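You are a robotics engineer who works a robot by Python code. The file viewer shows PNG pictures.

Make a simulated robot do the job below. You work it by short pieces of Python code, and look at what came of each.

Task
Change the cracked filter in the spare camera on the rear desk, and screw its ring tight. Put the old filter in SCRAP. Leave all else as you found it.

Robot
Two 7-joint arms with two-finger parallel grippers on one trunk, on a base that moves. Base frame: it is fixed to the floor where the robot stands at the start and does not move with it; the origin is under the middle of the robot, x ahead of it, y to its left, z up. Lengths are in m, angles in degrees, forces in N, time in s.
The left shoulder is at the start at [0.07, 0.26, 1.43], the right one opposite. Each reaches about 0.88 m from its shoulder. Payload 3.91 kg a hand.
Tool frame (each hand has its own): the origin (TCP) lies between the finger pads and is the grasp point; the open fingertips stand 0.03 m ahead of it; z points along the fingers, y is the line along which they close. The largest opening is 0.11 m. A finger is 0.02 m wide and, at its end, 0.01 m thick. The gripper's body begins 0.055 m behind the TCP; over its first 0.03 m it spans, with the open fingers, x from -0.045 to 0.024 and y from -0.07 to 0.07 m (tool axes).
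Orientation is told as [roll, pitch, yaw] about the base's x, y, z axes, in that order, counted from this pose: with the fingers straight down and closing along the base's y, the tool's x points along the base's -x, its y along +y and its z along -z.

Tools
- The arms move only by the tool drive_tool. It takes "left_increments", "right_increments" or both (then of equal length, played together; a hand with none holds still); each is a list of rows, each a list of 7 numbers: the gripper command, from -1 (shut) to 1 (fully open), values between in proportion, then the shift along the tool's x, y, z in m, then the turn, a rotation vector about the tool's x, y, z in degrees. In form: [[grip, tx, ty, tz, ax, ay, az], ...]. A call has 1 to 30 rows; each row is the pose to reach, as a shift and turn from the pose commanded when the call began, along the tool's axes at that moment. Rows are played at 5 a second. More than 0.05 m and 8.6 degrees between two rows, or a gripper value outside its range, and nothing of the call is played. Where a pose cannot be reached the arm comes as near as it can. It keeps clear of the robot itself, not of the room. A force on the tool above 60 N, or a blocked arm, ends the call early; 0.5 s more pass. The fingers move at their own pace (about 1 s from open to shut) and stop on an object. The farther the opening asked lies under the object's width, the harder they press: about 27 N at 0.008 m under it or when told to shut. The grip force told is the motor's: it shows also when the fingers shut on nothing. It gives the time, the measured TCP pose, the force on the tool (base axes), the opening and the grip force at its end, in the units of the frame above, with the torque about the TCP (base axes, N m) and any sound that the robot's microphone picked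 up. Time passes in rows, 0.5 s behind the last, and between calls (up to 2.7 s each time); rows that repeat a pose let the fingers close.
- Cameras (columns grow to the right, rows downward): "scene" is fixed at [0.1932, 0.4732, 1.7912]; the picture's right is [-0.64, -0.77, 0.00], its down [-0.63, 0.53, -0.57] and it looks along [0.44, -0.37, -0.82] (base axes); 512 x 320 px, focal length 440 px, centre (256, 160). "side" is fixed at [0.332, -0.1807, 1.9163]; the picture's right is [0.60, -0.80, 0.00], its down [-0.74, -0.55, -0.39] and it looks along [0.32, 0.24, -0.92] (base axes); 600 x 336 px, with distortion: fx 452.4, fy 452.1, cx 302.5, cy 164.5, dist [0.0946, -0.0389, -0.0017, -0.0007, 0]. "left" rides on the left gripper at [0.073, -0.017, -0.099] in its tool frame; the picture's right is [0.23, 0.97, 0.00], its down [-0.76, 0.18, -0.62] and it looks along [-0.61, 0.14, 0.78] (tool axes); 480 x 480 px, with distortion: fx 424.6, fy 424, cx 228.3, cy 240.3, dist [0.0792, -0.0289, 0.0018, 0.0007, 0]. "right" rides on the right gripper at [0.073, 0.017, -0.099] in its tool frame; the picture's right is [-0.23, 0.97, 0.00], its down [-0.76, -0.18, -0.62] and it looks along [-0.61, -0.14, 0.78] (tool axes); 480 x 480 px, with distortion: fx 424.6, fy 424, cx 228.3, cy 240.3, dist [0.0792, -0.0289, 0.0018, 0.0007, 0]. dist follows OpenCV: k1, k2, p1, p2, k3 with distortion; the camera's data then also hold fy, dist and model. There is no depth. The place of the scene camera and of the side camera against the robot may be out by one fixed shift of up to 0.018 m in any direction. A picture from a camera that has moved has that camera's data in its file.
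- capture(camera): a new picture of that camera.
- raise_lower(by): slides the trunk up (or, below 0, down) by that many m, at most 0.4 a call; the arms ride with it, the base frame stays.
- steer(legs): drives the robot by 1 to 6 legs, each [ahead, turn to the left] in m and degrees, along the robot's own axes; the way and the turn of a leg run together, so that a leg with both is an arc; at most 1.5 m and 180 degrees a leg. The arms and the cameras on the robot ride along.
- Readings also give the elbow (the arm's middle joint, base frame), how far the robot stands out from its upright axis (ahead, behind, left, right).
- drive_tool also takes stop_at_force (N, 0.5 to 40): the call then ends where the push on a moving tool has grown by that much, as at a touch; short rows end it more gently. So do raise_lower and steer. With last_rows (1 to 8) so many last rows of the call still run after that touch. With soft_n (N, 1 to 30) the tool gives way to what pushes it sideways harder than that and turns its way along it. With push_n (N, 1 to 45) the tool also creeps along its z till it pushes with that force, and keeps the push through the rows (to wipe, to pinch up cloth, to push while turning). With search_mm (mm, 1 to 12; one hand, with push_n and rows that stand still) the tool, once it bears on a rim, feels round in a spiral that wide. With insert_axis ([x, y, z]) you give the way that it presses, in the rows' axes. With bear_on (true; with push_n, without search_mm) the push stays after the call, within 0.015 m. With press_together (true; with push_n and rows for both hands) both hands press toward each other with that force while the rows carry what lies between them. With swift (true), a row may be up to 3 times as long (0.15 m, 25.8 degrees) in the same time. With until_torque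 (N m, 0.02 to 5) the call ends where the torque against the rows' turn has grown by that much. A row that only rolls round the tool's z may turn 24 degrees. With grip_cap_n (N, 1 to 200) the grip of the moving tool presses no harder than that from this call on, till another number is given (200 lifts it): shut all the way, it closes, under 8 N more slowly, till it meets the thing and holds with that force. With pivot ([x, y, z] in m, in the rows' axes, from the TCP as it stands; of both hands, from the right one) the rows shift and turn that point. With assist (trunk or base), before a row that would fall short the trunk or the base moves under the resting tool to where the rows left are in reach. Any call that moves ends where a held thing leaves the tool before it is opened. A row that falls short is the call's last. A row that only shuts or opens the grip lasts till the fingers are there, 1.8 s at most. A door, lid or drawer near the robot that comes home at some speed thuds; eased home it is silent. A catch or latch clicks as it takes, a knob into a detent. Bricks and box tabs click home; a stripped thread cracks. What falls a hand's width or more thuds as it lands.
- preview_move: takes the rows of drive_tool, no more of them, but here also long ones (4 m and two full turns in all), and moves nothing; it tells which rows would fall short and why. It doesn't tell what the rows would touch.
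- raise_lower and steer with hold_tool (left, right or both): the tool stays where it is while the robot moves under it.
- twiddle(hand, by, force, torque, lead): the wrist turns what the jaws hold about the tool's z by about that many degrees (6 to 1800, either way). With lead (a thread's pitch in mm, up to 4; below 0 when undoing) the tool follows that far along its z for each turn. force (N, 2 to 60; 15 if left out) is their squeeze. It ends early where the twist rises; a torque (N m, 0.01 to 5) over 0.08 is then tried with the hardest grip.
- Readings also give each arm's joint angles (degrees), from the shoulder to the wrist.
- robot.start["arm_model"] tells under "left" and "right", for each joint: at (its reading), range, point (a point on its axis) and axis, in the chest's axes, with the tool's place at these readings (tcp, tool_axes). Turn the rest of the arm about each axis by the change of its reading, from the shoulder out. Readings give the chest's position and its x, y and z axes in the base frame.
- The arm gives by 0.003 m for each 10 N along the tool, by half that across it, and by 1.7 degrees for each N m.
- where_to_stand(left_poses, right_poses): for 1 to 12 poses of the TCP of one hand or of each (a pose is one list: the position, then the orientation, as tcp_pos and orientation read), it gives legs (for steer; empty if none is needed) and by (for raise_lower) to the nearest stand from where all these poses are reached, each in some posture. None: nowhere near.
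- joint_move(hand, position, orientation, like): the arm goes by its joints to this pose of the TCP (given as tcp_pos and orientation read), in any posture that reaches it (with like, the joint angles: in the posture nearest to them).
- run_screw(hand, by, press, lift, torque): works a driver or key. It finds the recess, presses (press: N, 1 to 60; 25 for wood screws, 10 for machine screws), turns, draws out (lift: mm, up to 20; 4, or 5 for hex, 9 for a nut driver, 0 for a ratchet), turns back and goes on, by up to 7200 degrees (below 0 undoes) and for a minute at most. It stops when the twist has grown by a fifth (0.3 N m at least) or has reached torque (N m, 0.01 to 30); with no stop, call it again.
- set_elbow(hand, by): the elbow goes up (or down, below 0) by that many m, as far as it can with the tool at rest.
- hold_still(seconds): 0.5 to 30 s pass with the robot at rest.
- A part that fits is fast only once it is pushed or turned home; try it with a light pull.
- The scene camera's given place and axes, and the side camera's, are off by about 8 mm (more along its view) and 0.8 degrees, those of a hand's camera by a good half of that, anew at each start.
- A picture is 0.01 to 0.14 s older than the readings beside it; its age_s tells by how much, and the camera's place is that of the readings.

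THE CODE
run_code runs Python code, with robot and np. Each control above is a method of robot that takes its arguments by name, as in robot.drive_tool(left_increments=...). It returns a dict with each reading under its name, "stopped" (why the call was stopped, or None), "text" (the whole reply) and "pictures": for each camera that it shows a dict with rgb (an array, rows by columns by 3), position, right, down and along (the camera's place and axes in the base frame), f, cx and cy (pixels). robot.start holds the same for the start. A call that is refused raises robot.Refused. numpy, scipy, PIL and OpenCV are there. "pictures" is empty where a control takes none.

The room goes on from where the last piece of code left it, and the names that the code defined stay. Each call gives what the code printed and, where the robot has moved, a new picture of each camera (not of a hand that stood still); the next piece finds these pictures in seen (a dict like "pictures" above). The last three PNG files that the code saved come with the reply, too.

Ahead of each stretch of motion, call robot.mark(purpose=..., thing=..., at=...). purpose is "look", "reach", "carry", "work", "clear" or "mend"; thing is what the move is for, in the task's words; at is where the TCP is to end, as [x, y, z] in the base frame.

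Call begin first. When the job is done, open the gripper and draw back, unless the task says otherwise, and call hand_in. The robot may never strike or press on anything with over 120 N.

Request:
begin()

```text
The code runs in /workdir/runs/start0.
time_s: 0.0
left_tcp_pos: [0.4546, 0.2827, 0.954]
left_orientation: [0.0, 0.1, 0.1]
left_force: [0.8, 0.0, -0.6]
left_wrist_torque: [0.02, -0.01, 0.03]
left_width: 0.1099
left_finger_force: 0.1
left_joint angles: [59.9, 39.8, -85.8, 96.8, -76.7, -24.4, 143.3]
left_elbow: [0.3397, 0.4794, 1.2762]
right_tcp_pos: [0.592, -0.2224, 0.9672]
right_orientation: [0.1, -0.1, 0.0]
right_force: [0.0, 0.7, -0.4]
right_wrist_torque: [0.03, 0.01, -0.01]
right_width: 0.1101
right_finger_force: 0.0
right_joint angles: [29.8, -1.9, -4.4, 73.4, 2.6, -103.2, 2.2]
right_elbow: [0.287, -0.2488, 1.1167]
trunk travel left (down, up): [-0.94, 0.0]
robot x, y, heading: [0.0003, -0.0003, 0.3]
stands out: [0.638, 0.284, 0.55, 0.323]
chest position: [0.0009, 0.0012, 1.4294]
chest axes: [[1.0, 0.0, -0.0002], [0.0, 1.0, -0.0001], [0.0002, 0.0001, 1.0]]
at 0 s; pictures: scene, right, left, side
```

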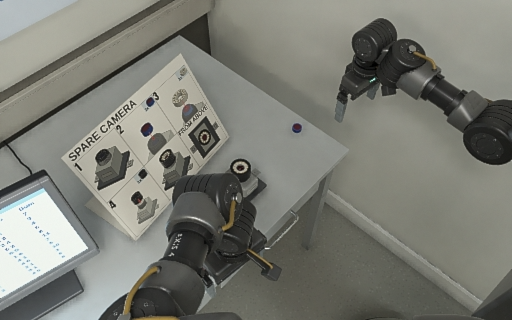

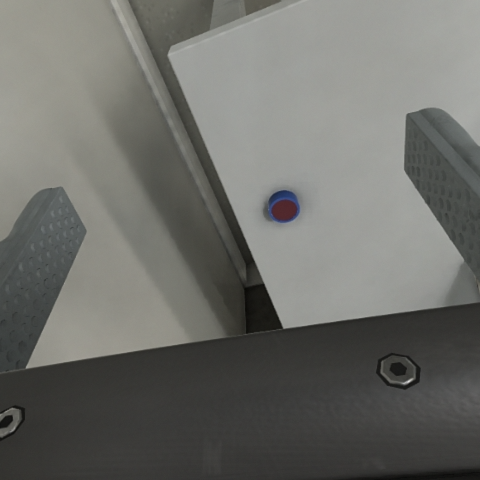

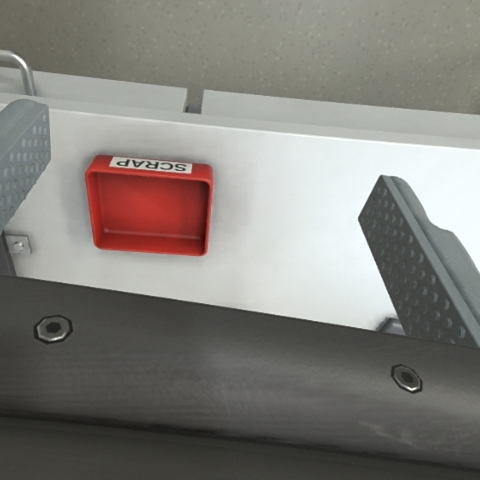

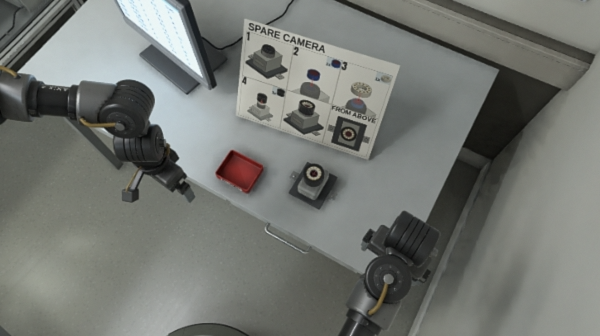

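```python
from PIL import Image
import cv2
S=robot.start
print(S.keys())
P=S['pictures']
for k,v in P.items():
    print(k,{a:(b if a!='rgb' else b.shape) for a,b in v.items()})
def crop(p,box,s,name):
    im=Image.fromarray(p['rgb']).crop(box)
    im=im.resize((int(im.width*s),int(im.height*s)),Image.LANCZOS); im.save(name)
crop(P['side'],(225,10,415,170),6,'a.png')
crop(P['scene'],(55,45,245,245),5,'b.png')
crop(P['side'],(270,145,360,225),10,'c.png')
print(S['arm_model'])
```

```text
dict_keys(['stopped', 'text', 'time_s', 'left_tcp_pos', 'left_orientation', 'left_force', 'left_wrist_torque', 'left_width', 'left_finger_force', 'left_joint angles', 'left_elbow', 'right_tcp_pos', 'right_orientation', 'right_force', 'right_wrist_torque', 'right_width', 'right_finger_force', 'right_joint angles', 'right_elbow', 'trunk travel left (down, up)', 'robot x, y, heading', 'stands out', 'chest position', 'chest axes', 'pictures', 'arm_model'])
scene {'position': array([0.1932, 0.4732, 1.7912]), 'right': array([-0.6436, -0.7654,  0.    ]), 'down': array([-0.6275,  0.5277, -0.5725]), 'along': array([ 0.4382, -0.3685, -0.8199]), 'f': 439.6, 'cx': 256.0, 'cy': 160.0, 'age_s': 0.124, 'rgb': (320, 512, 3)}
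right {'position': array([ 0.5198, -0.2075,  1.067 ]), 'right': array([ 2.271e-01,  9.738e-01, -6.000e-04]), 'down': array([ 0.7613, -0.1771,  0.6238]), 'along': array([ 0.6074, -0.1421, -0.7815]), 'f': 424.6, 'cx': 228.3, 'cy': 240.3, 'fy': 424.0, 'dist': array([ 0.0792, -0.0289,  0.0018,  0.0007,  0.    ]), 'model': 'radial', 'age_s': 0.116, 'rgb': (480, 480, 3)}
left {'position': array([0.3813, 0.2654, 1.052 ]), 'right': array([-0.2287,  0.9735,  0.    ]), 'down': array([0.7612, 0.1788, 0.6233]), 'along': array([ 0.6068,  0.1425, -0.782 ]), 'f': 424.6, 'cx': 228.3, 'cy': 240.3, 'fy': 424.0, 'dist': array([ 0.0792, -0.0289,  0.0018,  0.0007,  0.    ]), 'model': 'radial', 'age_s': 0.123, 'rgb': (480, 480, 3)}
side {'position': array([ 0.332 , -0.1807,  1.9163]), 'right': array([ 0.5958, -0.8032,  0.    ]), 'down': array([-0.738 , -0.5474, -0.3946]), 'along': array([ 0.3169,  0.2351, -0.9189]), 'f': 452.4, 'cx': 302.5, 'cy': 164.5, 'fy': 452.1, 'dist': array([ 0.0946, -0.0389, -0.0017, -0.0007,  0.    ]), 'model': 'radial', 'age_s': 0.11, 'rgb': (336, 600, 3)}
{'left': {'at': [59.86, 39.76, -85.84, 96.77, -76.68, -24.39, 143.28], 'range': [[-66.0, 170.0], [-23.0, 147.0], [-147.0, 147.0], [2.0, 144.0], [-84.0, 84.0], [-115.0, 115.0], [-172.0, 172.0]], 'point': [[0.0697, 0.1877, 0.0001], [0.0697, 0.26, 0.0001], [0.1452, 0.3326, -0.0437], [0.3396, 0.4783, -0.1539], [0.4795, 0.301, -0.2154], [0.4538, 0.2818, -0.286], [0.4538, 0.2818, -0.341]], 'axis': [[0.0, -1.0, -0.0001], [0.5019, -0.0001, 0.8649], [-0.6649, -0.6396, 0.3858], [-0.4604, -0.0557, -0.8859], [-0.7296, -0.5447, 0.4135], [-0.5981, 0.8014, 0.0005], [0.0007, 0.0, 1.0]], 'slides': [False, False, False, False, False, False, False], 'tcp': [0.4537, 0.2818, -0.476], 'tool_axes': [[-1.0, -0.0003, 0.0007], [-0.0003, 1.0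, 0.0], [-0.0007, 0.0, -1.0]]}, 'right': {'at': [29.81, -1.85, -4.43, 73.35, 2.62, -103.22, 2.22], 'range': [[-66.0, 170.0], [-23.0, 147.0], [-147.0, 147.0], [2.0, 144.0], [-84.0, 84.0], [-115.0, 115.0], [-172.0, 172.0]], 'point': [[0.0697, -0.1879, 0.0001], [0.0697, -0.2603, 0.0001], [0.1262, -0.2566, -0.0984], [0.2846, -0.2456, -0.3126], [0.5168, -0.226, -0.2897], [0.5922, -0.2231, -0.272], [0.5922, -0.2231, -0.327]], 'axis': [[0.0, -1.0, -0.0001], [-0.8676, 0.0, -0.4973], [0.4971, 0.0324, -0.8671], [0.0831, -0.9965, 0.0104], [0.2288, 0.0089, -0.9734], [0.0386, -0.9993, -0.0001], [0.0002, 0.0001, -1.0]], 'slides': [False, False, False, False, False, False, False], 'tcp': [0.5923, -0.2231, -0.462], 'tool_axes': [[-1.0, 0.0001, -0.0002], [0.0001, 1.0, 0.0001], [0.0002, 0.0001, -1.0]]}}
at 0 s; pictures: a.png, b.png, c.png
```

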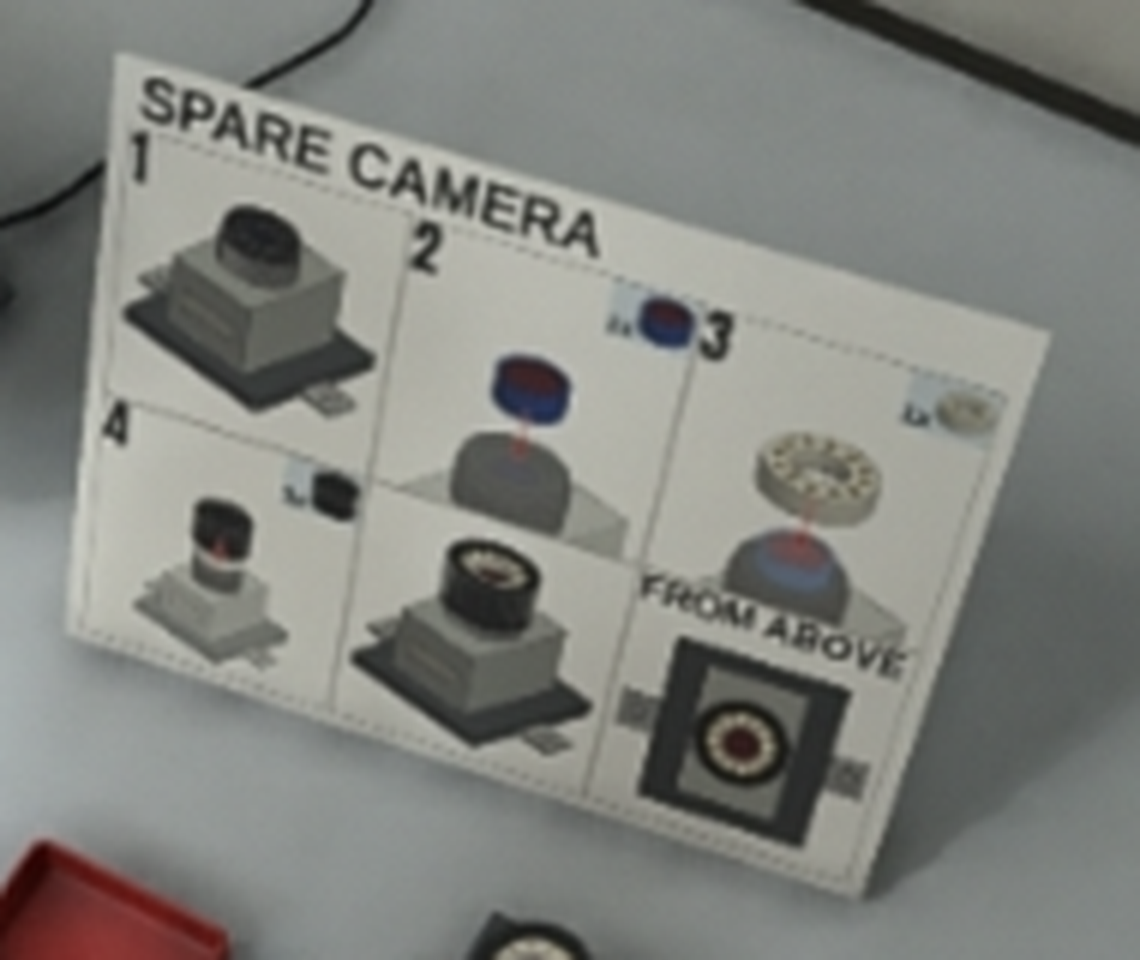

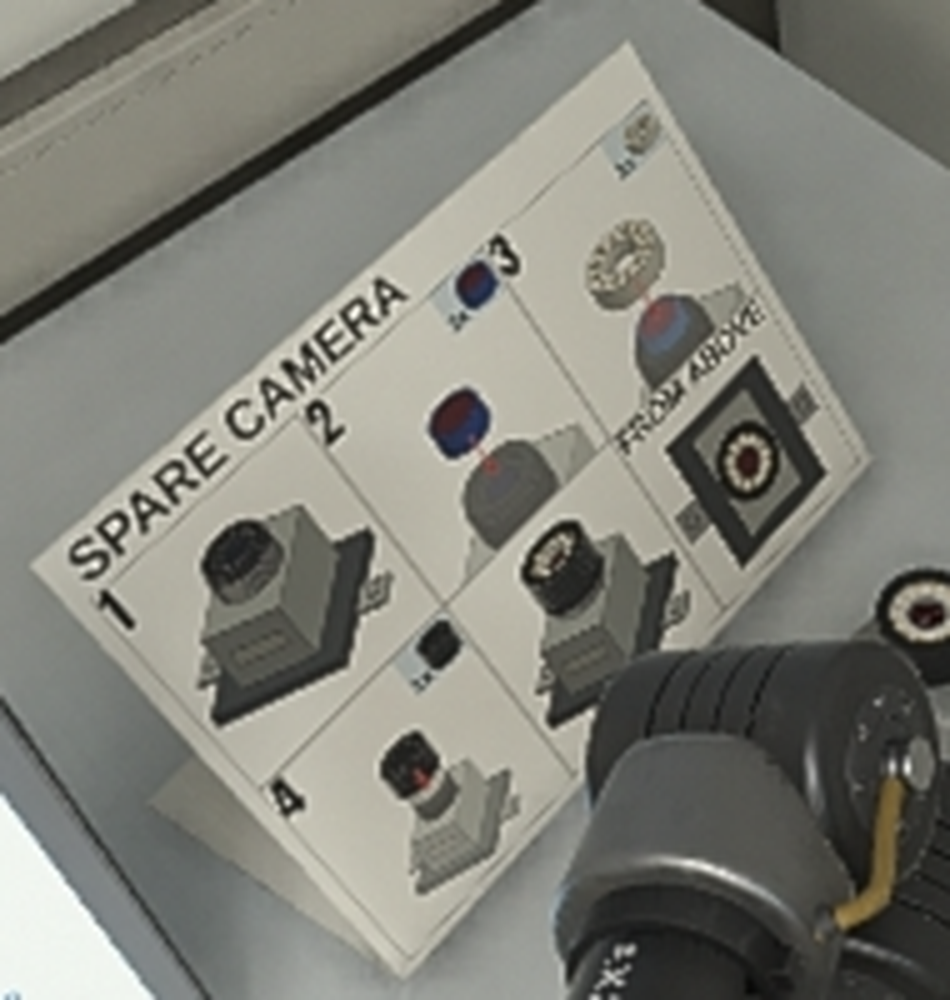

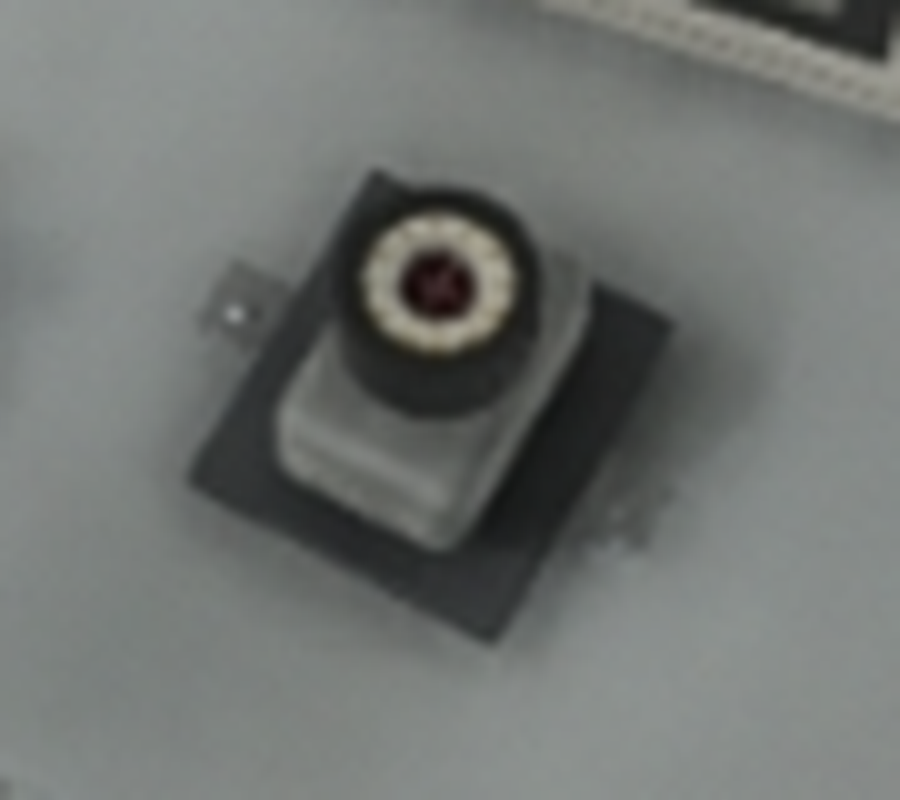

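```python
from scipy.spatial.transform import Rotation as Rot
from scipy.optimize import least_squares
np.set_printoptions(precision=4,suppress=True)
def KD(p):
    K=np.array([[p['f'],0,p['cx']],[0,p.get('fy',p['f']),p['cy']],[0,0,1.]])
    D=np.array(p.get('dist',np.zeros(5)),float)
    return K,D
def Rc(p): return np.array([p['right'],p['down'],p['along']],float).T
def ray(p,uv):
    K,D=KD(p)
    n=cv2.undistortPoints(np.array([[uv]],float),K,D)[0,0]
    d=Rc(p)@np.array([n[0],n[1],1]); return np.array(p['position'],float),d/np.linalg.norm(d)
def proj(p,X):
    K,D=KD(p); X=np.atleast_2d(np.array(X,float))
    c=(X-p['position'])@Rc(p)
    uv,_=cv2.projectPoints(c,np.zeros(3),np.zeros(3),K,D); return uv[:,0]
def onz(p,uv,z):
    o,d=ray(p,uv); return o+d*(z-o[2])/d[2]
def tri(obs):
    A=np.zeros((3,3));b=np.zeros(3);rs=[]
    for p,uv in obs:
        o,d=ray(p,uv);M=np.eye(3)-np.outer(d,d);A+=M;b+=M@o;rs.append((o,M))
    X=np.linalg.solve(A,b); return X,[round(float(np.linalg.norm(M@(X-o))),4) for o,M in rs]
def avg(cam,n=8):
    ims=[]
    for i in range(n):
        r=robot.capture(camera=cam); p=r['pictures'][cam]; ims.append(p['rgb'].astype(float))
    p=dict(p); p['rgb']=np.clip(np.mean(ims,0),0,255).astype(np.uint8); return p
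A0={c:avg(c,6) for c in ['scene','side','right','left']}
def crop(p,box,s,name,gam=1.0):
    a=p['rgb']
    if gam!=1: a=(255*(a/255.)**gam).astype(np.uint8)
    im=Image.fromarray(a).crop(box)
    im=im.resize((int(im.width*s),int(im.height*s)),Image.BICUBIC); im.save(name)
crop(A0['scene'],(200,100,360,260),6,'a.png')
crop(A0['side'],(200,130,400,280),5,'b.png')
crop(A0['right'],(244,166,324,246),10,'c.png')
print(tri([(P['scene'],(240.5,167)),(P['side'],(313.5,173))]))
print(tri([(P['scene'],(297,127.5)),(P['right'],(285,210))]))
print(tri([(P['scene'],(349,150)),(P['right'],(168,51))]))
print(tri([(P['scene'],(179,35)),(P['side'],(498,70))]))
```

```text
(array([0.7258, 0.0713, 0.7941]), [0.009, 0.009])
(array([ 0.7952, -0.208 ,  0.6823]), [0.0031, 0.0031])
(array([ 0.6192, -0.2784,  0.6767]), [0.011, 0.011])
(array([ 1.396 , -0.168 ,  0.6942]), [0.0105, 0.0105])
at 0 s; pictures: a.png, b.png, c.png
```

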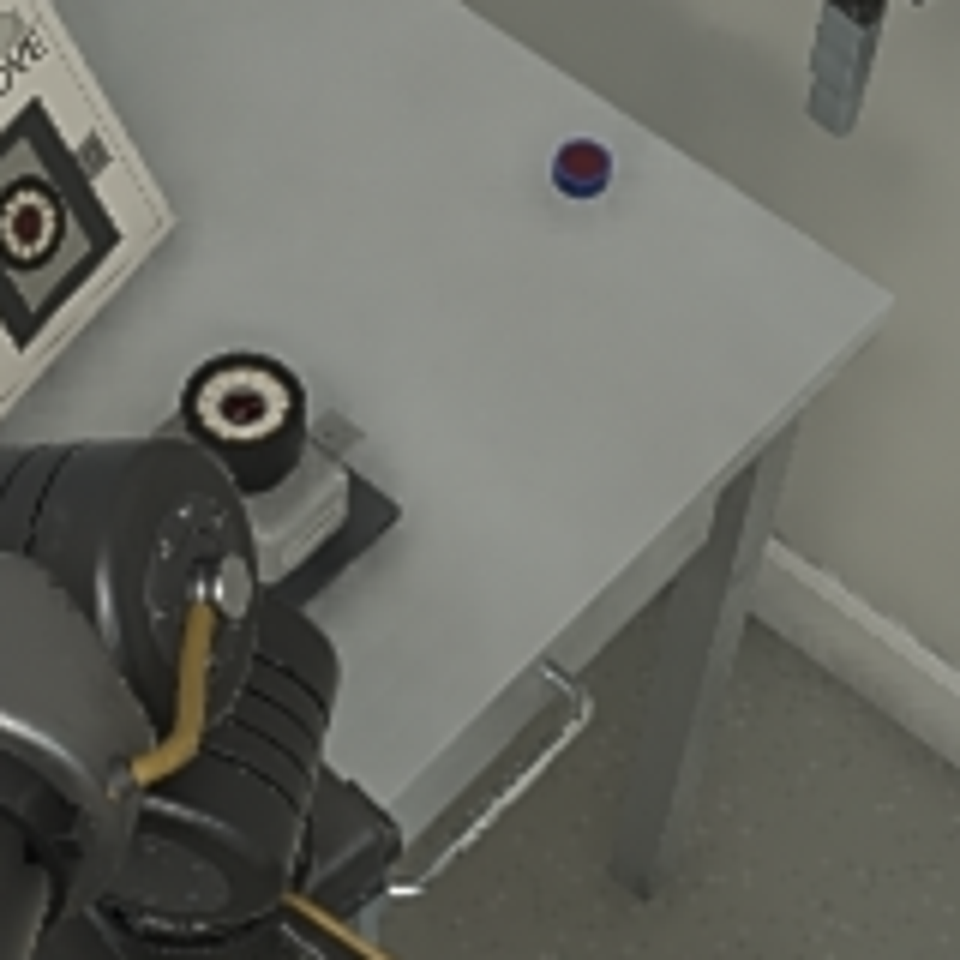

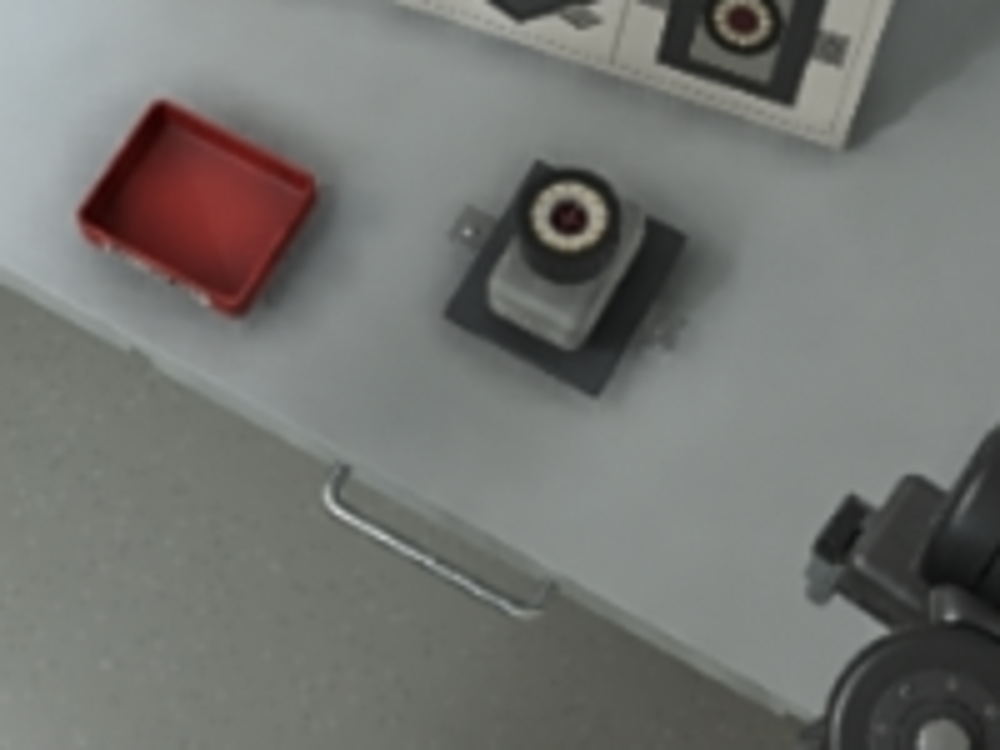

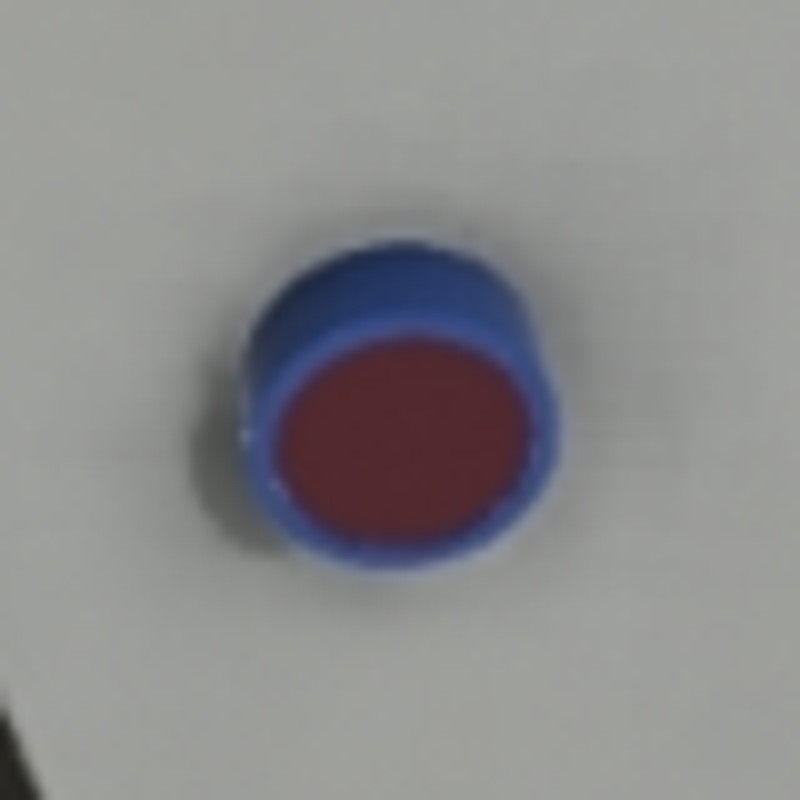

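```python
sd=A0['side'];sc=A0['scene'];L0=A0['left'];R0=A0['right']
print('card TL',tri([(sd,(244.5,19)),(sc,(61,158))]))
print('card TR',tri([(sd,(400,65)),(sc,(181,53))]))
print('card BR',tri([(sd,(369,159.5)),(sc,(229.5,136.5))]))
print('card BL',tri([(sd,(236,115.5)),(sc,(135.5,240.5))]))
for n,a,b in [('tray near-left',(216,173),(213,167)),('near-right',(247,192),(85,171)),('far-right',(263.5,167),(95,249)),('far-left',(232,149.5),(207,256))]:
    print(n,tri([(sd,a),(L0,b)]))
print('bolt',tri([(sd,(293.5,176.3)),(L0,(17,245))]))
for z in (0.68,0.70):
    print(z,'edge',onz(sd,(200,183),z),onz(sd,(358,273),z),onz(L0,(60,110),z),onz(L0,(478,152),z),onz(R0,(168,51),z),onz(R0,(283,328),z))
    print('monitor',onz(sd,(187,94),z),onz(sd,(138,55),z))
print('monitor top corner',tri([(sd,(213,88)),(sc,(99,251))]))
print('wall',onz(R0,(125,0),0),onz(R0,(246,280),0),onz(sc,(325,205),0),onz(sc,(470,310),0))
crop(L0,(0,0,480,480),2,'a.png');crop(sd,(0,0,600,336),2,'b.png');crop(sc,(0,0,512,320),2,'c.png')
r=robot.where_to_stand(left_poses=[[0.726,0.07,0.78,0,0,0],[0.726,0.07,0.88,0,0,0]],right_poses=[[0.726,0.07,0.79,0,0,0],[0.726,0.07,0.88,0,0,0],[0.795,-0.208,0.71,0,0,0],[0.63,0.25,0.76,0,0,0],[0.7,-0.1,0.71,0,0,0]])
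print(r['text'])
```

```text
card TL (array([0.9137, 0.4386, 0.9658]), [0.0104, 0.0104])
card TR (array([1.0296, 0.0306, 0.9686]), [0.0078, 0.0078])
card BR (array([ 0.8907, -0.0134,  0.6976]), [0.0087, 0.0087])
card BL (array([0.7725, 0.397 , 0.6981]), [0.0105, 0.0105])
tray near-left (array([0.5707, 0.3006, 0.7178]), [0.0091, 0.0091])
near-right (array([0.5786, 0.1919, 0.743 ]), [0.0014, 0.0014])
far-right (array([0.6647, 0.2026, 0.7395]), [0.0019, 0.0019])
far-left (array([0.6553, 0.3101, 0.733 ]), [0.003, 0.003])
bolt (array([0.6987, 0.123 , 0.7165]), [0.0029, 0.0029])
0.68 edge [0.5336 0.34   0.68  ] [ 0.5924 -0.1729  0.68  ] [0.5597 0.1537 0.68  ] [0.5125 0.5372 0.68  ] [ 0.6077 -0.281   0.68  ] [ 0.9896 -0.2394  0.68  ]
monitor [0.7357 0.5727 0.68  ] [0.7508 0.7966 0.68  ]
0.7 edge [0.5304 0.3316 0.7   ] [ 0.5882 -0.1731  0.7   ] [0.5501 0.1597 0.7   ] [0.5055 0.5226 0.7   ] [ 0.6032 -0.2772  0.7   ] [ 0.9653 -0.2377  0.7   ]
monitor [0.7291 0.5605 0.7   ] [0.744  0.7807 0.7   ]
monitor top corner (array([0.7824, 0.4867, 0.7497]), [0.0073, 0.0073])
wall [ 0.6437 -0.4685  0.    ] [ 1.5349 -0.3818  0.    ] [ 0.7497 -0.413   0.    ] [ 0.0358 -0.5166  0.    ]
legs: [[0.0, 36.9], [0.375, 0.0], [0.0, -51.9]]
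by: -0.6
at 0 s; pictures: scene, side, a.png, b.png, c.png
```

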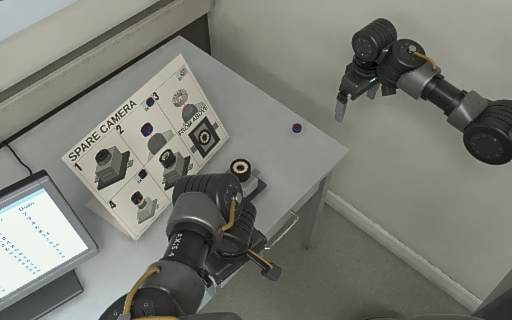

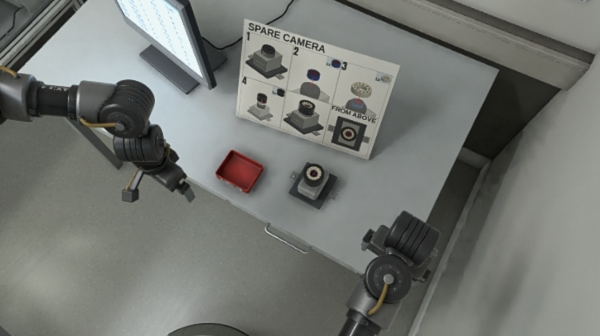

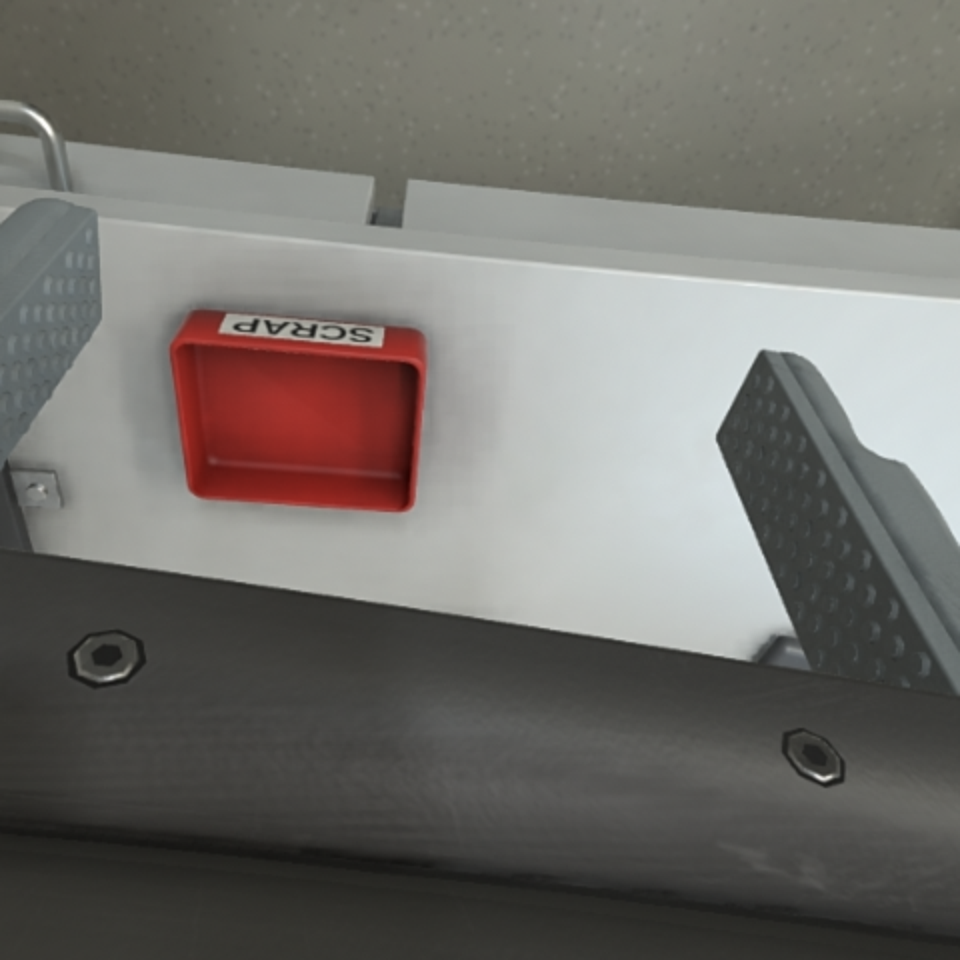

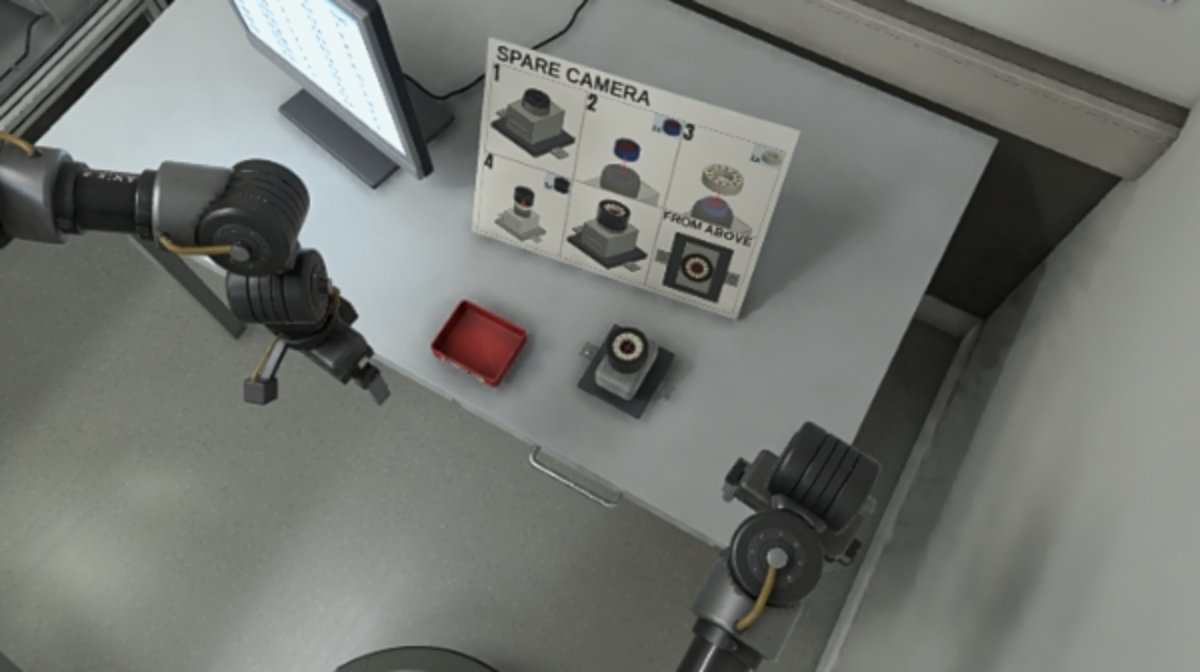

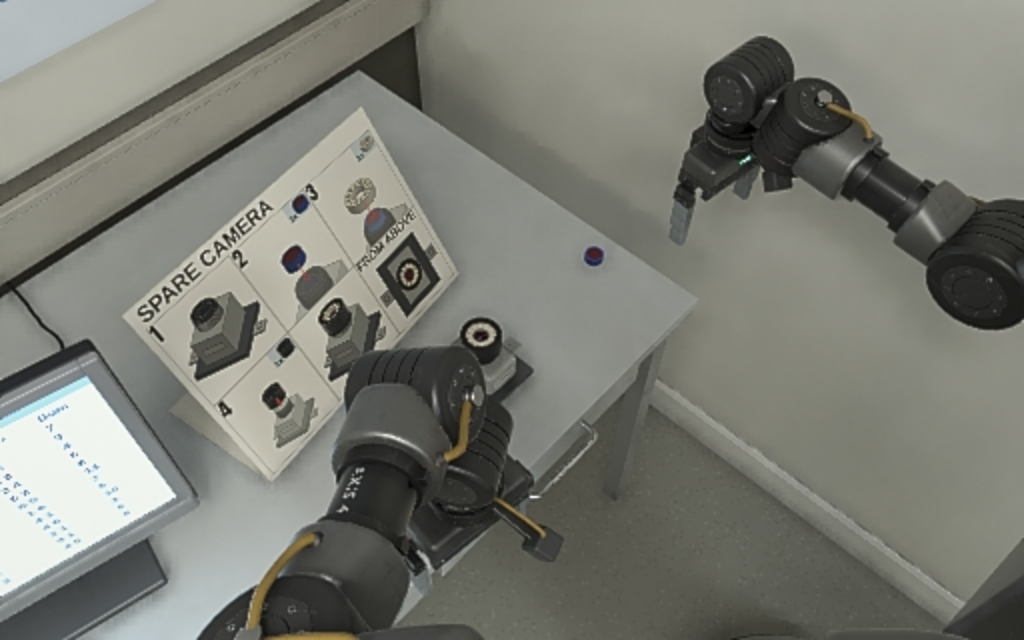

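```python
AM=S['arm_model']
def fk(side,q):
    m=AM[side];T=np.eye(4);pts=[]
    for i in range(7):
        a=np.array(m['axis'][i]);a=a/np.linalg.norm(a);p=np.array(m['point'][i])
        pts.append(T[:3,:3]@p+T[:3,3])
        R=cv2.Rodrigues(a*np.radians(q[i]-m['at'][i]))[0];E=np.eye(4);E[:3,:3]=R;E[:3,3]=p-R@p;T=T@E
    return T[:3,:3]@np.array(m['tcp'])+T[:3,3],T[:3,:3]@np.array(m['tool_axes']).T,np.array(pts)
R0t=np.diag([-1.,1,-1])
def Rori(o): return Rot.from_euler('xyz',o,degrees=True).as_matrix()@R0t
def ik(side,pos,R,q0):
    rg=np.array(AM[side]['range']);mid=rg.mean(1);hw=(rg[:,1]-rg[:,0])/2
    def f(q):
        p,Rq,_=fk(side,q)
        return np.r_[(p-pos)*1000,np.degrees(Rot.from_matrix(Rq@R.T).as_rotvec())*3,0.002*(q-q0),0.5*((q-mid)/hw)**6]
    r=least_squares(f,np.clip(q0,rg[:,0]+1,rg[:,1]-1),bounds=(rg[:,0],rg[:,1]),max_nfev=60)
    return r.x,np.linalg.norm(r.fun[:6])
T={'left':[(0.72,0.06,0.79),(0.72,0.06,0.9),(0.62,0.25,0.77)],'right':[(0.72,0.06,0.79),(0.72,0.06,0.9),(0.78,-0.205,0.72),(0.62,0.24,0.76),(0.68,-0.09,0.72)]}
for (bx,by,hd,dz) in [(0.15,0,0,-0.2),(0.18,0.0,0,-0.25),(0.18,0.012,8,-0.2),(0.18,0.012,8,-0.3)]:
    print(bx,by,hd,dz)
    Rb=Rot.from_euler('z',hd,degrees=True).as_matrix();c=np.array([bx,by,1.43+dz])
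    for s in T:
        for t in T[s]:
            q,e=ik(s,Rb.T@(np.array(t)-c),Rb.T@Rori([0,0,0]),np.array(AM[s]['at']))
            print('  ',s,t,np.round(q),round(e,1),np.round(Rb@fk(s,q)[2][3]+c,2))
```

```text
0.15 0 0 -0.2
   left (0.72, 0.06, 0.79) [  77.    1. -106.   58.  -70.   -3.  149.] 0.0 [0.59 0.23 1.14]
   left (0.72, 0.06, 0.9) [  92.    3. -110.   73.  -72.    8.  161.] 0.0 [0.6  0.25 1.23]
   left (0.62, 0.25, 0.77) [  74.   34. -105.   97.  -67.  -16.  152.] 0.0 [0.53 0.45 1.13]
   right (0.72, 0.06, 0.79) [ 41. -21. -19.  49. -29. -95.  57.] 0.0 [ 0.47 -0.11  0.99]
   right (0.72, 0.06, 0.9) [  44.  -21.  -34.   65.   25. -114.   15.] 0.0 [ 0.48 -0.11  1.  ]
   right (0.78, -0.205, 0.72) [ 38.  -2.  -4.  51. -11. -88.  15.] 0.0 [ 0.47 -0.24  0.95]
   right (0.62, 0.24, 0.76) [ 48. -23. -63.  45. -59. -53. 124.] 57.7 [ 0.48 -0.09  1.01]
   right (0.68, -0.09, 0.72) [ 23.  -8. -22.  74.  12. -98.  12.] 0.0 [ 0.39 -0.2   0.9 ]
0.18 0.0 0 -0.25
   left (0.72, 0.06, 0.79) [  84.    5. -107.   76.  -72.   -2.  162.] 0.0 [0.63 0.26 1.13]
   left (0.72, 0.06, 0.9) [  99.    6. -109.   86.  -73.   10.  170.] 0.0 [0.63 0.27 1.23]
   left (0.62, 0.25, 0.77) [  82.   36. -110.  111.  -69.  -15.  163.] 0.0 [0.57 0.46 1.12]
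   right (0.72, 0.06, 0.79) [  36.  -20.  -36.   68.   24. -109.   18.] 0.0 [ 0.48 -0.11  0.91]
   right (0.72, 0.06, 0.9) [  38.  -23.  -26.   79.   -0. -115.   34.] 34.7 [ 0.48 -0.1   0.93]
   right (0.78, -0.205, 0.72) [  31.   -3.   -7.   71.    7. -102.    1.] 0.0 [ 0.47 -0.24  0.87]
   right (0.62, 0.24, 0.76) [ 26. -23. -54.  73. -10. -90.  69.] 63.5 [ 0.41 -0.09  0.88]
   right (0.68, -0.09, 0.72) [  20.   -6.  -25.   89.   11. -110.   15.] 0.0 [ 0.4  -0.21  0.84]
0.18 0.012 8 -0.2
   left (0.72, 0.06, 0.79) [  76.  -11. -107.   52.  -71.   -2.  146.] 0.0 [0.58 0.23 1.13]
   left (0.72, 0.06, 0.9) [  92.   -8. -110.   68.  -72.    9.  159.] 0.0 [0.59 0.25 1.23]
   left (0.62, 0.25, 0.77) [  75.   23. -107.   95.  -68.  -16.  153.] 0.0 [0.54 0.45 1.13]
   right (0.72, 0.06, 0.79) [  29.  -12.  -30.   75.   19. -107.   21.] 0.0 [ 0.47 -0.12  0.92]
   right (0.72, 0.06, 0.9) [  31.  -14.  -22.   89.   -0. -115.   34.] 30.1 [ 0.48 -0.1   0.93]
   right (0.78, -0.205, 0.72) [ 24.   2.   3.  73.   5. -98.  -0.] 0.0 [ 0.47 -0.22  0.9 ]
   right (0.62, 0.24, 0.76) [ 28. -23. -41.  62. -21. -91.  74.] 23.8 [ 0.44 -0.05  0.94]
   right (0.68, -0.09, 0.72) [  13.   -1.  -16.   91.   11. -104.   14.] 0.0 [ 0.39 -0.2   0.87]
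0.18 0.012 8 -0.3
   left (0.72, 0.06, 0.79) [  90.   -8. -109.   67.  -72.    8.  158.] 0.0 [0.59 0.25 1.12]
   left (0.72, 0.06, 0.9) [ 105.   -8. -110.   74.  -73.   21.  164.] 0.0 [0.58 0.25 1.22]
   left (0.62, 0.25, 0.77) [  91.   24. -112.  108.  -69.   -6.  165.] 0.0 [0.55 0.46 1.12]
   right (0.72, 0.06, 0.79) [  31.  -14.  -22.   88.   -0. -115.   34.] 25.1 [ 0.48 -0.1   0.83]
   right (0.72, 0.06, 0.9) [  33.  -15.  -22.  100.   -0. -115.   34.] 76.5 [ 0.49 -0.1   0.84]
   right (0.78, -0.205, 0.72) [  27.    3.    3.   87.    2. -115.    2.] 0.0 [ 0.49 -0.23  0.81]
   right (0.62, 0.24, 0.76) [  34.  -23.  -57.   74.   40. -112.   30.] 26.1 [ 0.46 -0.04  0.86]
   right (0.68, -0.09, 0.72) [  14.   -3.  -12.  106.   -0. -115.   20.] 18.4 [ 0.4  -0.19  0.77]
at 0 s; pictures: none, as the robot has not moved
```

```python
for z in (0.1,0.2,0.3,0.4): print(z,onz(sd,(207,323),z),onz(sd,(168,335),z),onz(sd,(248,335),z))
print('handle',onz(sd,(267,230),0.63),onz(sd,(305,252),0.63))
T={'left':[((0.72,0.06,0.785),(0,0,0)),((0.72,0.06,0.88),(0,0,0)),((0.58,0.45,0.88),(0,0,0))],'right':[((0.72,0.06,0.79),(0,0,15)),((0.72,0.06,0.87),(0,0,15)),((0.78,-0.205,0.72),(0,0,15)),((0.78,-0.205,0.85),(0,0,15)),((0.625,0.23,0.75),(0,0,15)),((0.625,0.23,0.83),(0,0,15)),((0.72,-0.09,0.72),(0,0,15))]}
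for (Ln,hd,dz) in [(0.2,12,-0.15),(0.2,14,-0.18),(0.22,13,-0.15),(0.22,15,-0.17)]:
    th=np.radians(hd);bx=Ln/th*np.sin(th);by=Ln/th*(1-np.cos(th))
    print(Ln,round(bx,3),round(by,3),hd,dz)
    Rb=Rot.from_euler('z',hd,degrees=True).as_matrix();c=np.array([bx,by,1.43+dz])
    for s in T:
        for t,o in T[s]:
            q,e=ik(s,Rb.T@(np.array(t)-c),Rb.T@Rori(o),np.array(AM[s]['at']))
            print('  ',s,t,np.round(q),round(e,1),np.round(Rb@fk(s,q)[2][3]+c,2))
```

```text
0.1 [0.2243 0.1855 0.1   ] [0.1094 0.2738 0.1   ] [0.2826 0.0349 0.1   ]
0.2 [0.2302 0.1653 0.2   ] [0.1216 0.2488 0.2   ] [0.2853 0.023  0.2   ]
0.3 [0.2361 0.1452 0.3   ] [0.1339 0.2238 0.3   ] [0.288  0.0112 0.3   ]
0.4 [0.2421 0.125  0.4   ] [0.1461 0.1987 0.4   ] [ 0.2907 -0.0007  0.4   ]
handle [0.5475 0.1077 0.63  ] [ 0.5617 -0.0192  0.63  ]
0.2 0.199 0.021 12 -0.15
   left (0.72, 0.06, 0.785) [ 58. -18. -66.  28. -73. -43. 111.] 0.0 [0.54 0.21 1.1 ]
   left (0.72, 0.06, 0.88) [  81.  -15. -108.   57.  -72.    2.  151.] 0.0 [0.58 0.24 1.22]
   left (0.58, 0.45, 0.88) [  85.   47. -112.  106.  -66.  -10.  135.] 0.0 [0.43 0.6  1.24]
   right (0.72, 0.06, 0.79) [  22.   -8.  -26.   79.   15. -102.   10.] 0.0 [ 0.47 -0.12  0.95]
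   right (0.72, 0.06, 0.87) [  24.  -10.  -21.   90.    0. -115.   20.] 2.2 [ 0.48 -0.11  0.95]
   right (0.78, -0.205, 0.72) [ 18.   3.  11.  73.  -7. -92.  -8.] 0.0 [ 0.47 -0.22  0.93]
   right (0.78, -0.205, 0.85) [  21.    4.    9.   94.    2. -115.  -14.] 0.0 [ 0.49 -0.22  0.94]
   right (0.625, 0.23, 0.75) [ 29. -21. -36.  51. -30. -86.  68.] 0.0 [ 0.48 -0.03  0.99]
   right (0.625, 0.23, 0.83) [  26.  -22.  -44.   69.   15. -103.   30.] 0.0 [ 0.45 -0.03  0.98]
   right (0.72, -0.09, 0.72) [ 12.  -1.  -7.  83.   4. -95.  -0.] 0.0 [ 0.42 -0.19  0.92]
0.2 0.198 0.024 14 -0.18
   left (0.72, 0.06, 0.785) [ 67. -22. -93.  31. -74. -15. 128.] 0.0 [0.55 0.2  1.12]
   left (0.72, 0.06, 0.88) [  85.  -18. -109.   56.  -73.    6.  152.] 0.0 [0.58 0.23 1.21]
   left (0.58, 0.45, 0.88) [  90.   44. -114.  107.  -67.   -6.  138.] 0.0 [0.43 0.6  1.24]
   right (0.72, 0.06, 0.79) [  22.   -6.  -24.   86.   12. -109.   13.] 0.0 [ 0.48 -0.12  0.91]
   right (0.72, 0.06, 0.87) [  22.   -8.  -19.   97.   -0. -115.   20.] 21.3 [ 0.48 -0.11  0.92]
   right (0.78, -0.205, 0.72) [ 17.   4.  13.  81.  -0. -98. -14.] 0.0 [ 0.47 -0.21  0.9 ]
   right (0.78, -0.205, 0.85) [  19.    4.   12.  100.   -0. -115.  -14.] 17.3 [ 0.48 -0.21  0.9 ]
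   right (0.625, 0.23, 0.75) [ 24. -20. -37.  65.  -3. -96.  44.] 0.0 [ 0.45 -0.03  0.94]
   right (0.625, 0.23, 0.83) [  28.  -19.  -47.   76.   24. -110.   25.] 0.0 [ 0.47 -0.02  0.95]
   right (0.72, -0.09, 0.72) [  11.    0.   -6.   90.    7. -101.   -3.] 0.0 [ 0.43 -0.19  0.88]
0.22 0.218 0.025 13 -0.15
   left (0.72, 0.06, 0.785) [ 65. -18. -97.  39. -72. -16. 133.] 0.0 [0.57 0.22 1.13]
   left (0.72, 0.06, 0.88) [  81.  -15. -107.   61.  -73.   -0.  155.] 0.0 [0.6  0.25 1.22]
   left (0.58, 0.45, 0.88) [  85.   47. -112.  109.  -66.  -12.  137.] 0.0 [0.44 0.61 1.24]
   right (0.72, 0.06, 0.79) [  19.   -6.  -27.   84.   14. -104.   12.] 0.0 [ 0.48 -0.13  0.93]
   right (0.72, 0.06, 0.87) [  20.   -8.  -22.   96.   -0. -115.   21.] 8.9 [ 0.48 -0.11  0.94]
   right (0.78, -0.205, 0.72) [ 14.   3.  13.  79.  -4. -94. -11.] 0.0 [ 0.47 -0.21  0.92]
   right (0.78, -0.205, 0.85) [  17.    3.   11.   99.   -0. -115.  -14.] 5.1 [ 0.49 -0.21  0.93]
   right (0.625, 0.23, 0.75) [ 23. -20. -38.  60. -17. -90.  57.] 0.0 [ 0.47 -0.03  0.97]
   right (0.625, 0.23, 0.83) [  24.  -20.  -48.   74.   21. -105.   28.] 0.0 [ 0.47 -0.03  0.97]
   right (0.72, -0.09, 0.72) [  8.  -0.  -7.  88.   7. -96.  -1.] 0.0 [ 0.43 -0.19  0.91]
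0.22 0.217 0.029 15 -0.17
   left (0.72, 0.06, 0.785) [ 67. -22. -99.  38. -73. -13. 134.] 0.0 [0.56 0.22 1.12]
   left (0.72, 0.06, 0.88) [  84.  -18. -108.   60.  -73.    3.  154.] 0.0 [0.59 0.24 1.21]
   left (0.58, 0.45, 0.88) [  89.   44. -114.  110.  -67.   -9.  139.] 0.0 [0.44 0.61 1.24]
   right (0.72, 0.06, 0.79) [  18.   -5.  -24.   90.   11. -109.   15.] 0.0 [ 0.48 -0.13  0.91]
   right (0.72, 0.06, 0.87) [  19.   -7.  -20.  101.   -0. -115.   21.] 22.1 [ 0.48 -0.11  0.91]
   right (0.78, -0.205, 0.72) [ 13.   3.  15.  85.   0. -98. -15.] 0.0 [ 0.47 -0.2   0.9 ]
   right (0.78, -0.205, 0.85) [  15.    4.   15.  104.   -0. -115.  -15.] 17.1 [ 0.48 -0.2   0.9 ]
   right (0.625, 0.23, 0.75) [ 21. -18. -40.  68.   2. -96.  41.] 0.0 [ 0.46 -0.03  0.94]
   right (0.625, 0.23, 0.83) [  25.  -17.  -48.   80.   23. -110.   28.] 0.0 [ 0.48 -0.03  0.95]
   right (0.72, -0.09, 0.72) [   7.    1.   -5.   93.    8. -100.   -3.] 0.0 [ 0.43 -0.19  0.89]
at 0 s; pictures: none, as the robot has not moved
```

```python
th=np.radians(11.5);c=np.array([0.219,0.022,1.43]);Rb=Rot.from_euler('z',11.5,degrees=True).as_matrix()
q,e=ik('right',Rb.T@(np.array(S['right_tcp_pos'])-c),Rb.T@Rori([0,0,0]),np.array(AM['right']['at']));print(q,e,Rb@fk('right',q)[2][3]+c)
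if e<1:
    robot.mark(purpose='reach',thing="spare camera's ring",at=[0.72,0.06,0.80])
    r=robot.steer(legs=[[0.22,11.3]],hold_tool='right');print(r['text'])
    if not r['stopped']:
        r=robot.raise_lower(by=-0.14,hold_tool='left');print(r['text'])
    last=r
```

```text
[ -10.7266   -2.2426   11.956   126.2144    0.0944 -115.       -0.7448] 0.9260729880069107 [ 0.2978 -0.2189  1.0527]
time_s: 0.8
left_tcp_pos: [0.4548, 0.2828, 0.9539]
left_orientation: [0.0, 0.1, 0.1]
left_force: [0.3, -0.9, 0.3]
left_wrist_torque: [-0.02, -0.01, 0.02]
left_width: 0.1099
left_finger_force: 0.1
left_joint angles: [59.9, 39.8, -85.8, 96.7, -76.6, -24.4, 143.2]
left_elbow: [0.3397, 0.4794, 1.2762]
right_tcp_pos: [0.5916, -0.2236, 0.967]
right_orientation: [0.1, -0.1, 0.0]
right_force: [0.2, 0.0, 0.2]
right_wrist_torque: [-0.02, -0.01, -0.01]
right_width: 0.1101
right_finger_force: 0.0
right_joint angles: [29.7, -1.8, -4.4, 73.5, 2.6, -103.3, 2.2]
right_elbow: [0.2868, -0.2457, 1.1163]
trunk travel left (down, up): [-0.94, 0.0]
robot x, y, heading: [0.0003, -0.0003, 0.3]
stands out: [0.637, 0.284, 0.55, 0.323]
chest position: [0.0008, 0.0012, 1.4294]
chest axes: [[1.0, 0.0, -0.0002], [0.0, 1.0, -0.0001], [0.0002, 0.0001, 1.0]]
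cut short: leg 1
time_s: 3.6
left_tcp_pos: [0.4547, 0.283, 0.9541]
left_orientation: [0.0, 0.1, 0.1]
left_force: [-0.3, -0.6, 0.0]
left_wrist_torque: [0.0, 0.02, 0.01]
left_width: 0.1099
left_finger_force: 0.1
left_joint angles: [82.7, 43.0, -94.2, 114.4, -83.8, -8.6, 161.1]
left_elbow: [0.3631, 0.4961, 1.2499]
right_tcp_pos: [0.5924, -0.2224, 0.828]
right_orientation: [0.1, -0.1, 0.0]
right_force: [0.2, 0.4, 1.4]
right_wrist_torque: [-0.02, 0.0, 0.01]
right_width: 0.1101
right_finger_force: 0.1
right_joint angles: [29.7, -1.7, -4.6, 73.7, 3.3, -103.4, 1.6]
right_elbow: [0.2825, -0.2441, 0.9781]
trunk travel left (down, up): [-0.8, 0.14]
robot x, y, heading: [0.0003, -0.0003, 0.3]
stands out: [0.637, 0.284, 0.563, 0.323]
chest position: [-0.0002, 0.0011, 1.2888]
chest axes: [[1.0, 0.0, -0.0001], [0.0, 1.0, -0.0001], [0.0001, 0.0001, 1.0]]
at 4 s; pictures: scene, right, side
```

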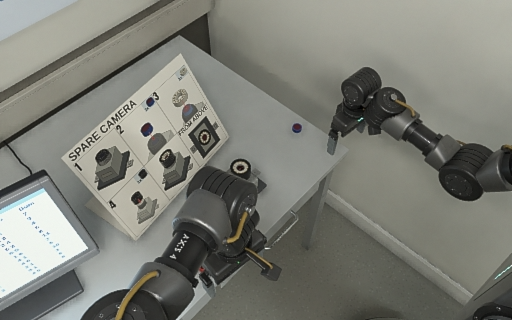

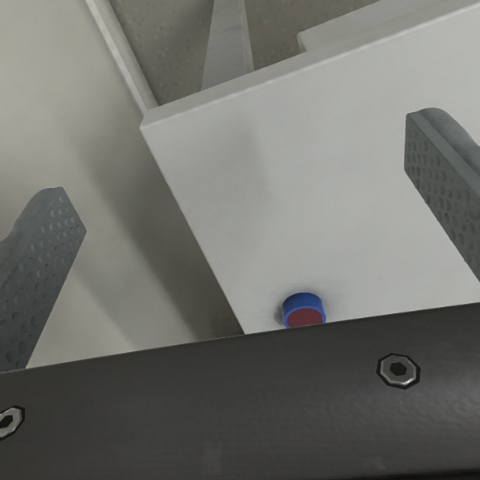

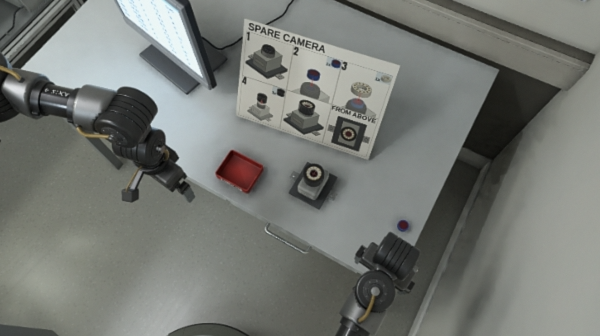

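```python
R1=avg('right',4); sd1=avg('side',4); st1=last
print(tri([(R0,(168,51)),(R1,(140,126))]), tri([(R0,(284.3,210)),(R1,(304,319))]))
r=robot.steer(legs=[[0.12,10.5]],hold_tool='right');print(r['text']);last=r
```

```text
(array([ 0.6021, -0.2765,  0.7044]), [0.0002, 0.0002]) (array([ 0.7673, -0.2079,  0.7163]), [0.0001, 0.0001])
time_s: 4.1
left_tcp_pos: [0.4548, 0.2828, 0.9537]
left_orientation: [0.0, 0.1, 0.1]
left_force: [0.2, -0.5, 0.0]
left_wrist_torque: [0.01, 0.01, -0.01]
left_width: 0.1099
left_finger_force: 0.0
left_joint angles: [82.7, 43.0, -94.2, 114.3, -83.8, -8.6, 161.1]
left_elbow: [0.3669, 0.4946, 1.2466]
right_tcp_pos: [0.5924, -0.2225, 0.8278]
right_orientation: [0.1, -0.1, 0.0]
right_force: [-0.6, 0.1, 0.9]
right_wrist_torque: [-0.01, -0.01, 0.01]
right_width: 0.1101
right_finger_force: 0.0
right_joint angles: [29.7, -1.7, -4.6, 73.6, 3.3, -103.4, 1.6]
right_elbow: [0.2825, -0.2441, 0.9781]
trunk travel left (down, up): [-0.8, 0.14]
robot x, y, heading: [0.0003, -0.0003, 0.3]
stands out: [0.637, 0.284, 0.563, 0.323]
chest position: [-0.0001, 0.001, 1.2888]
chest axes: [[1.0, 0.0, -0.0001], [0.0, 1.0, -0.0001], [0.0001, 0.0001, 1.0]]
cut short: leg 1
at 4 s; pictures: scene, side
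```

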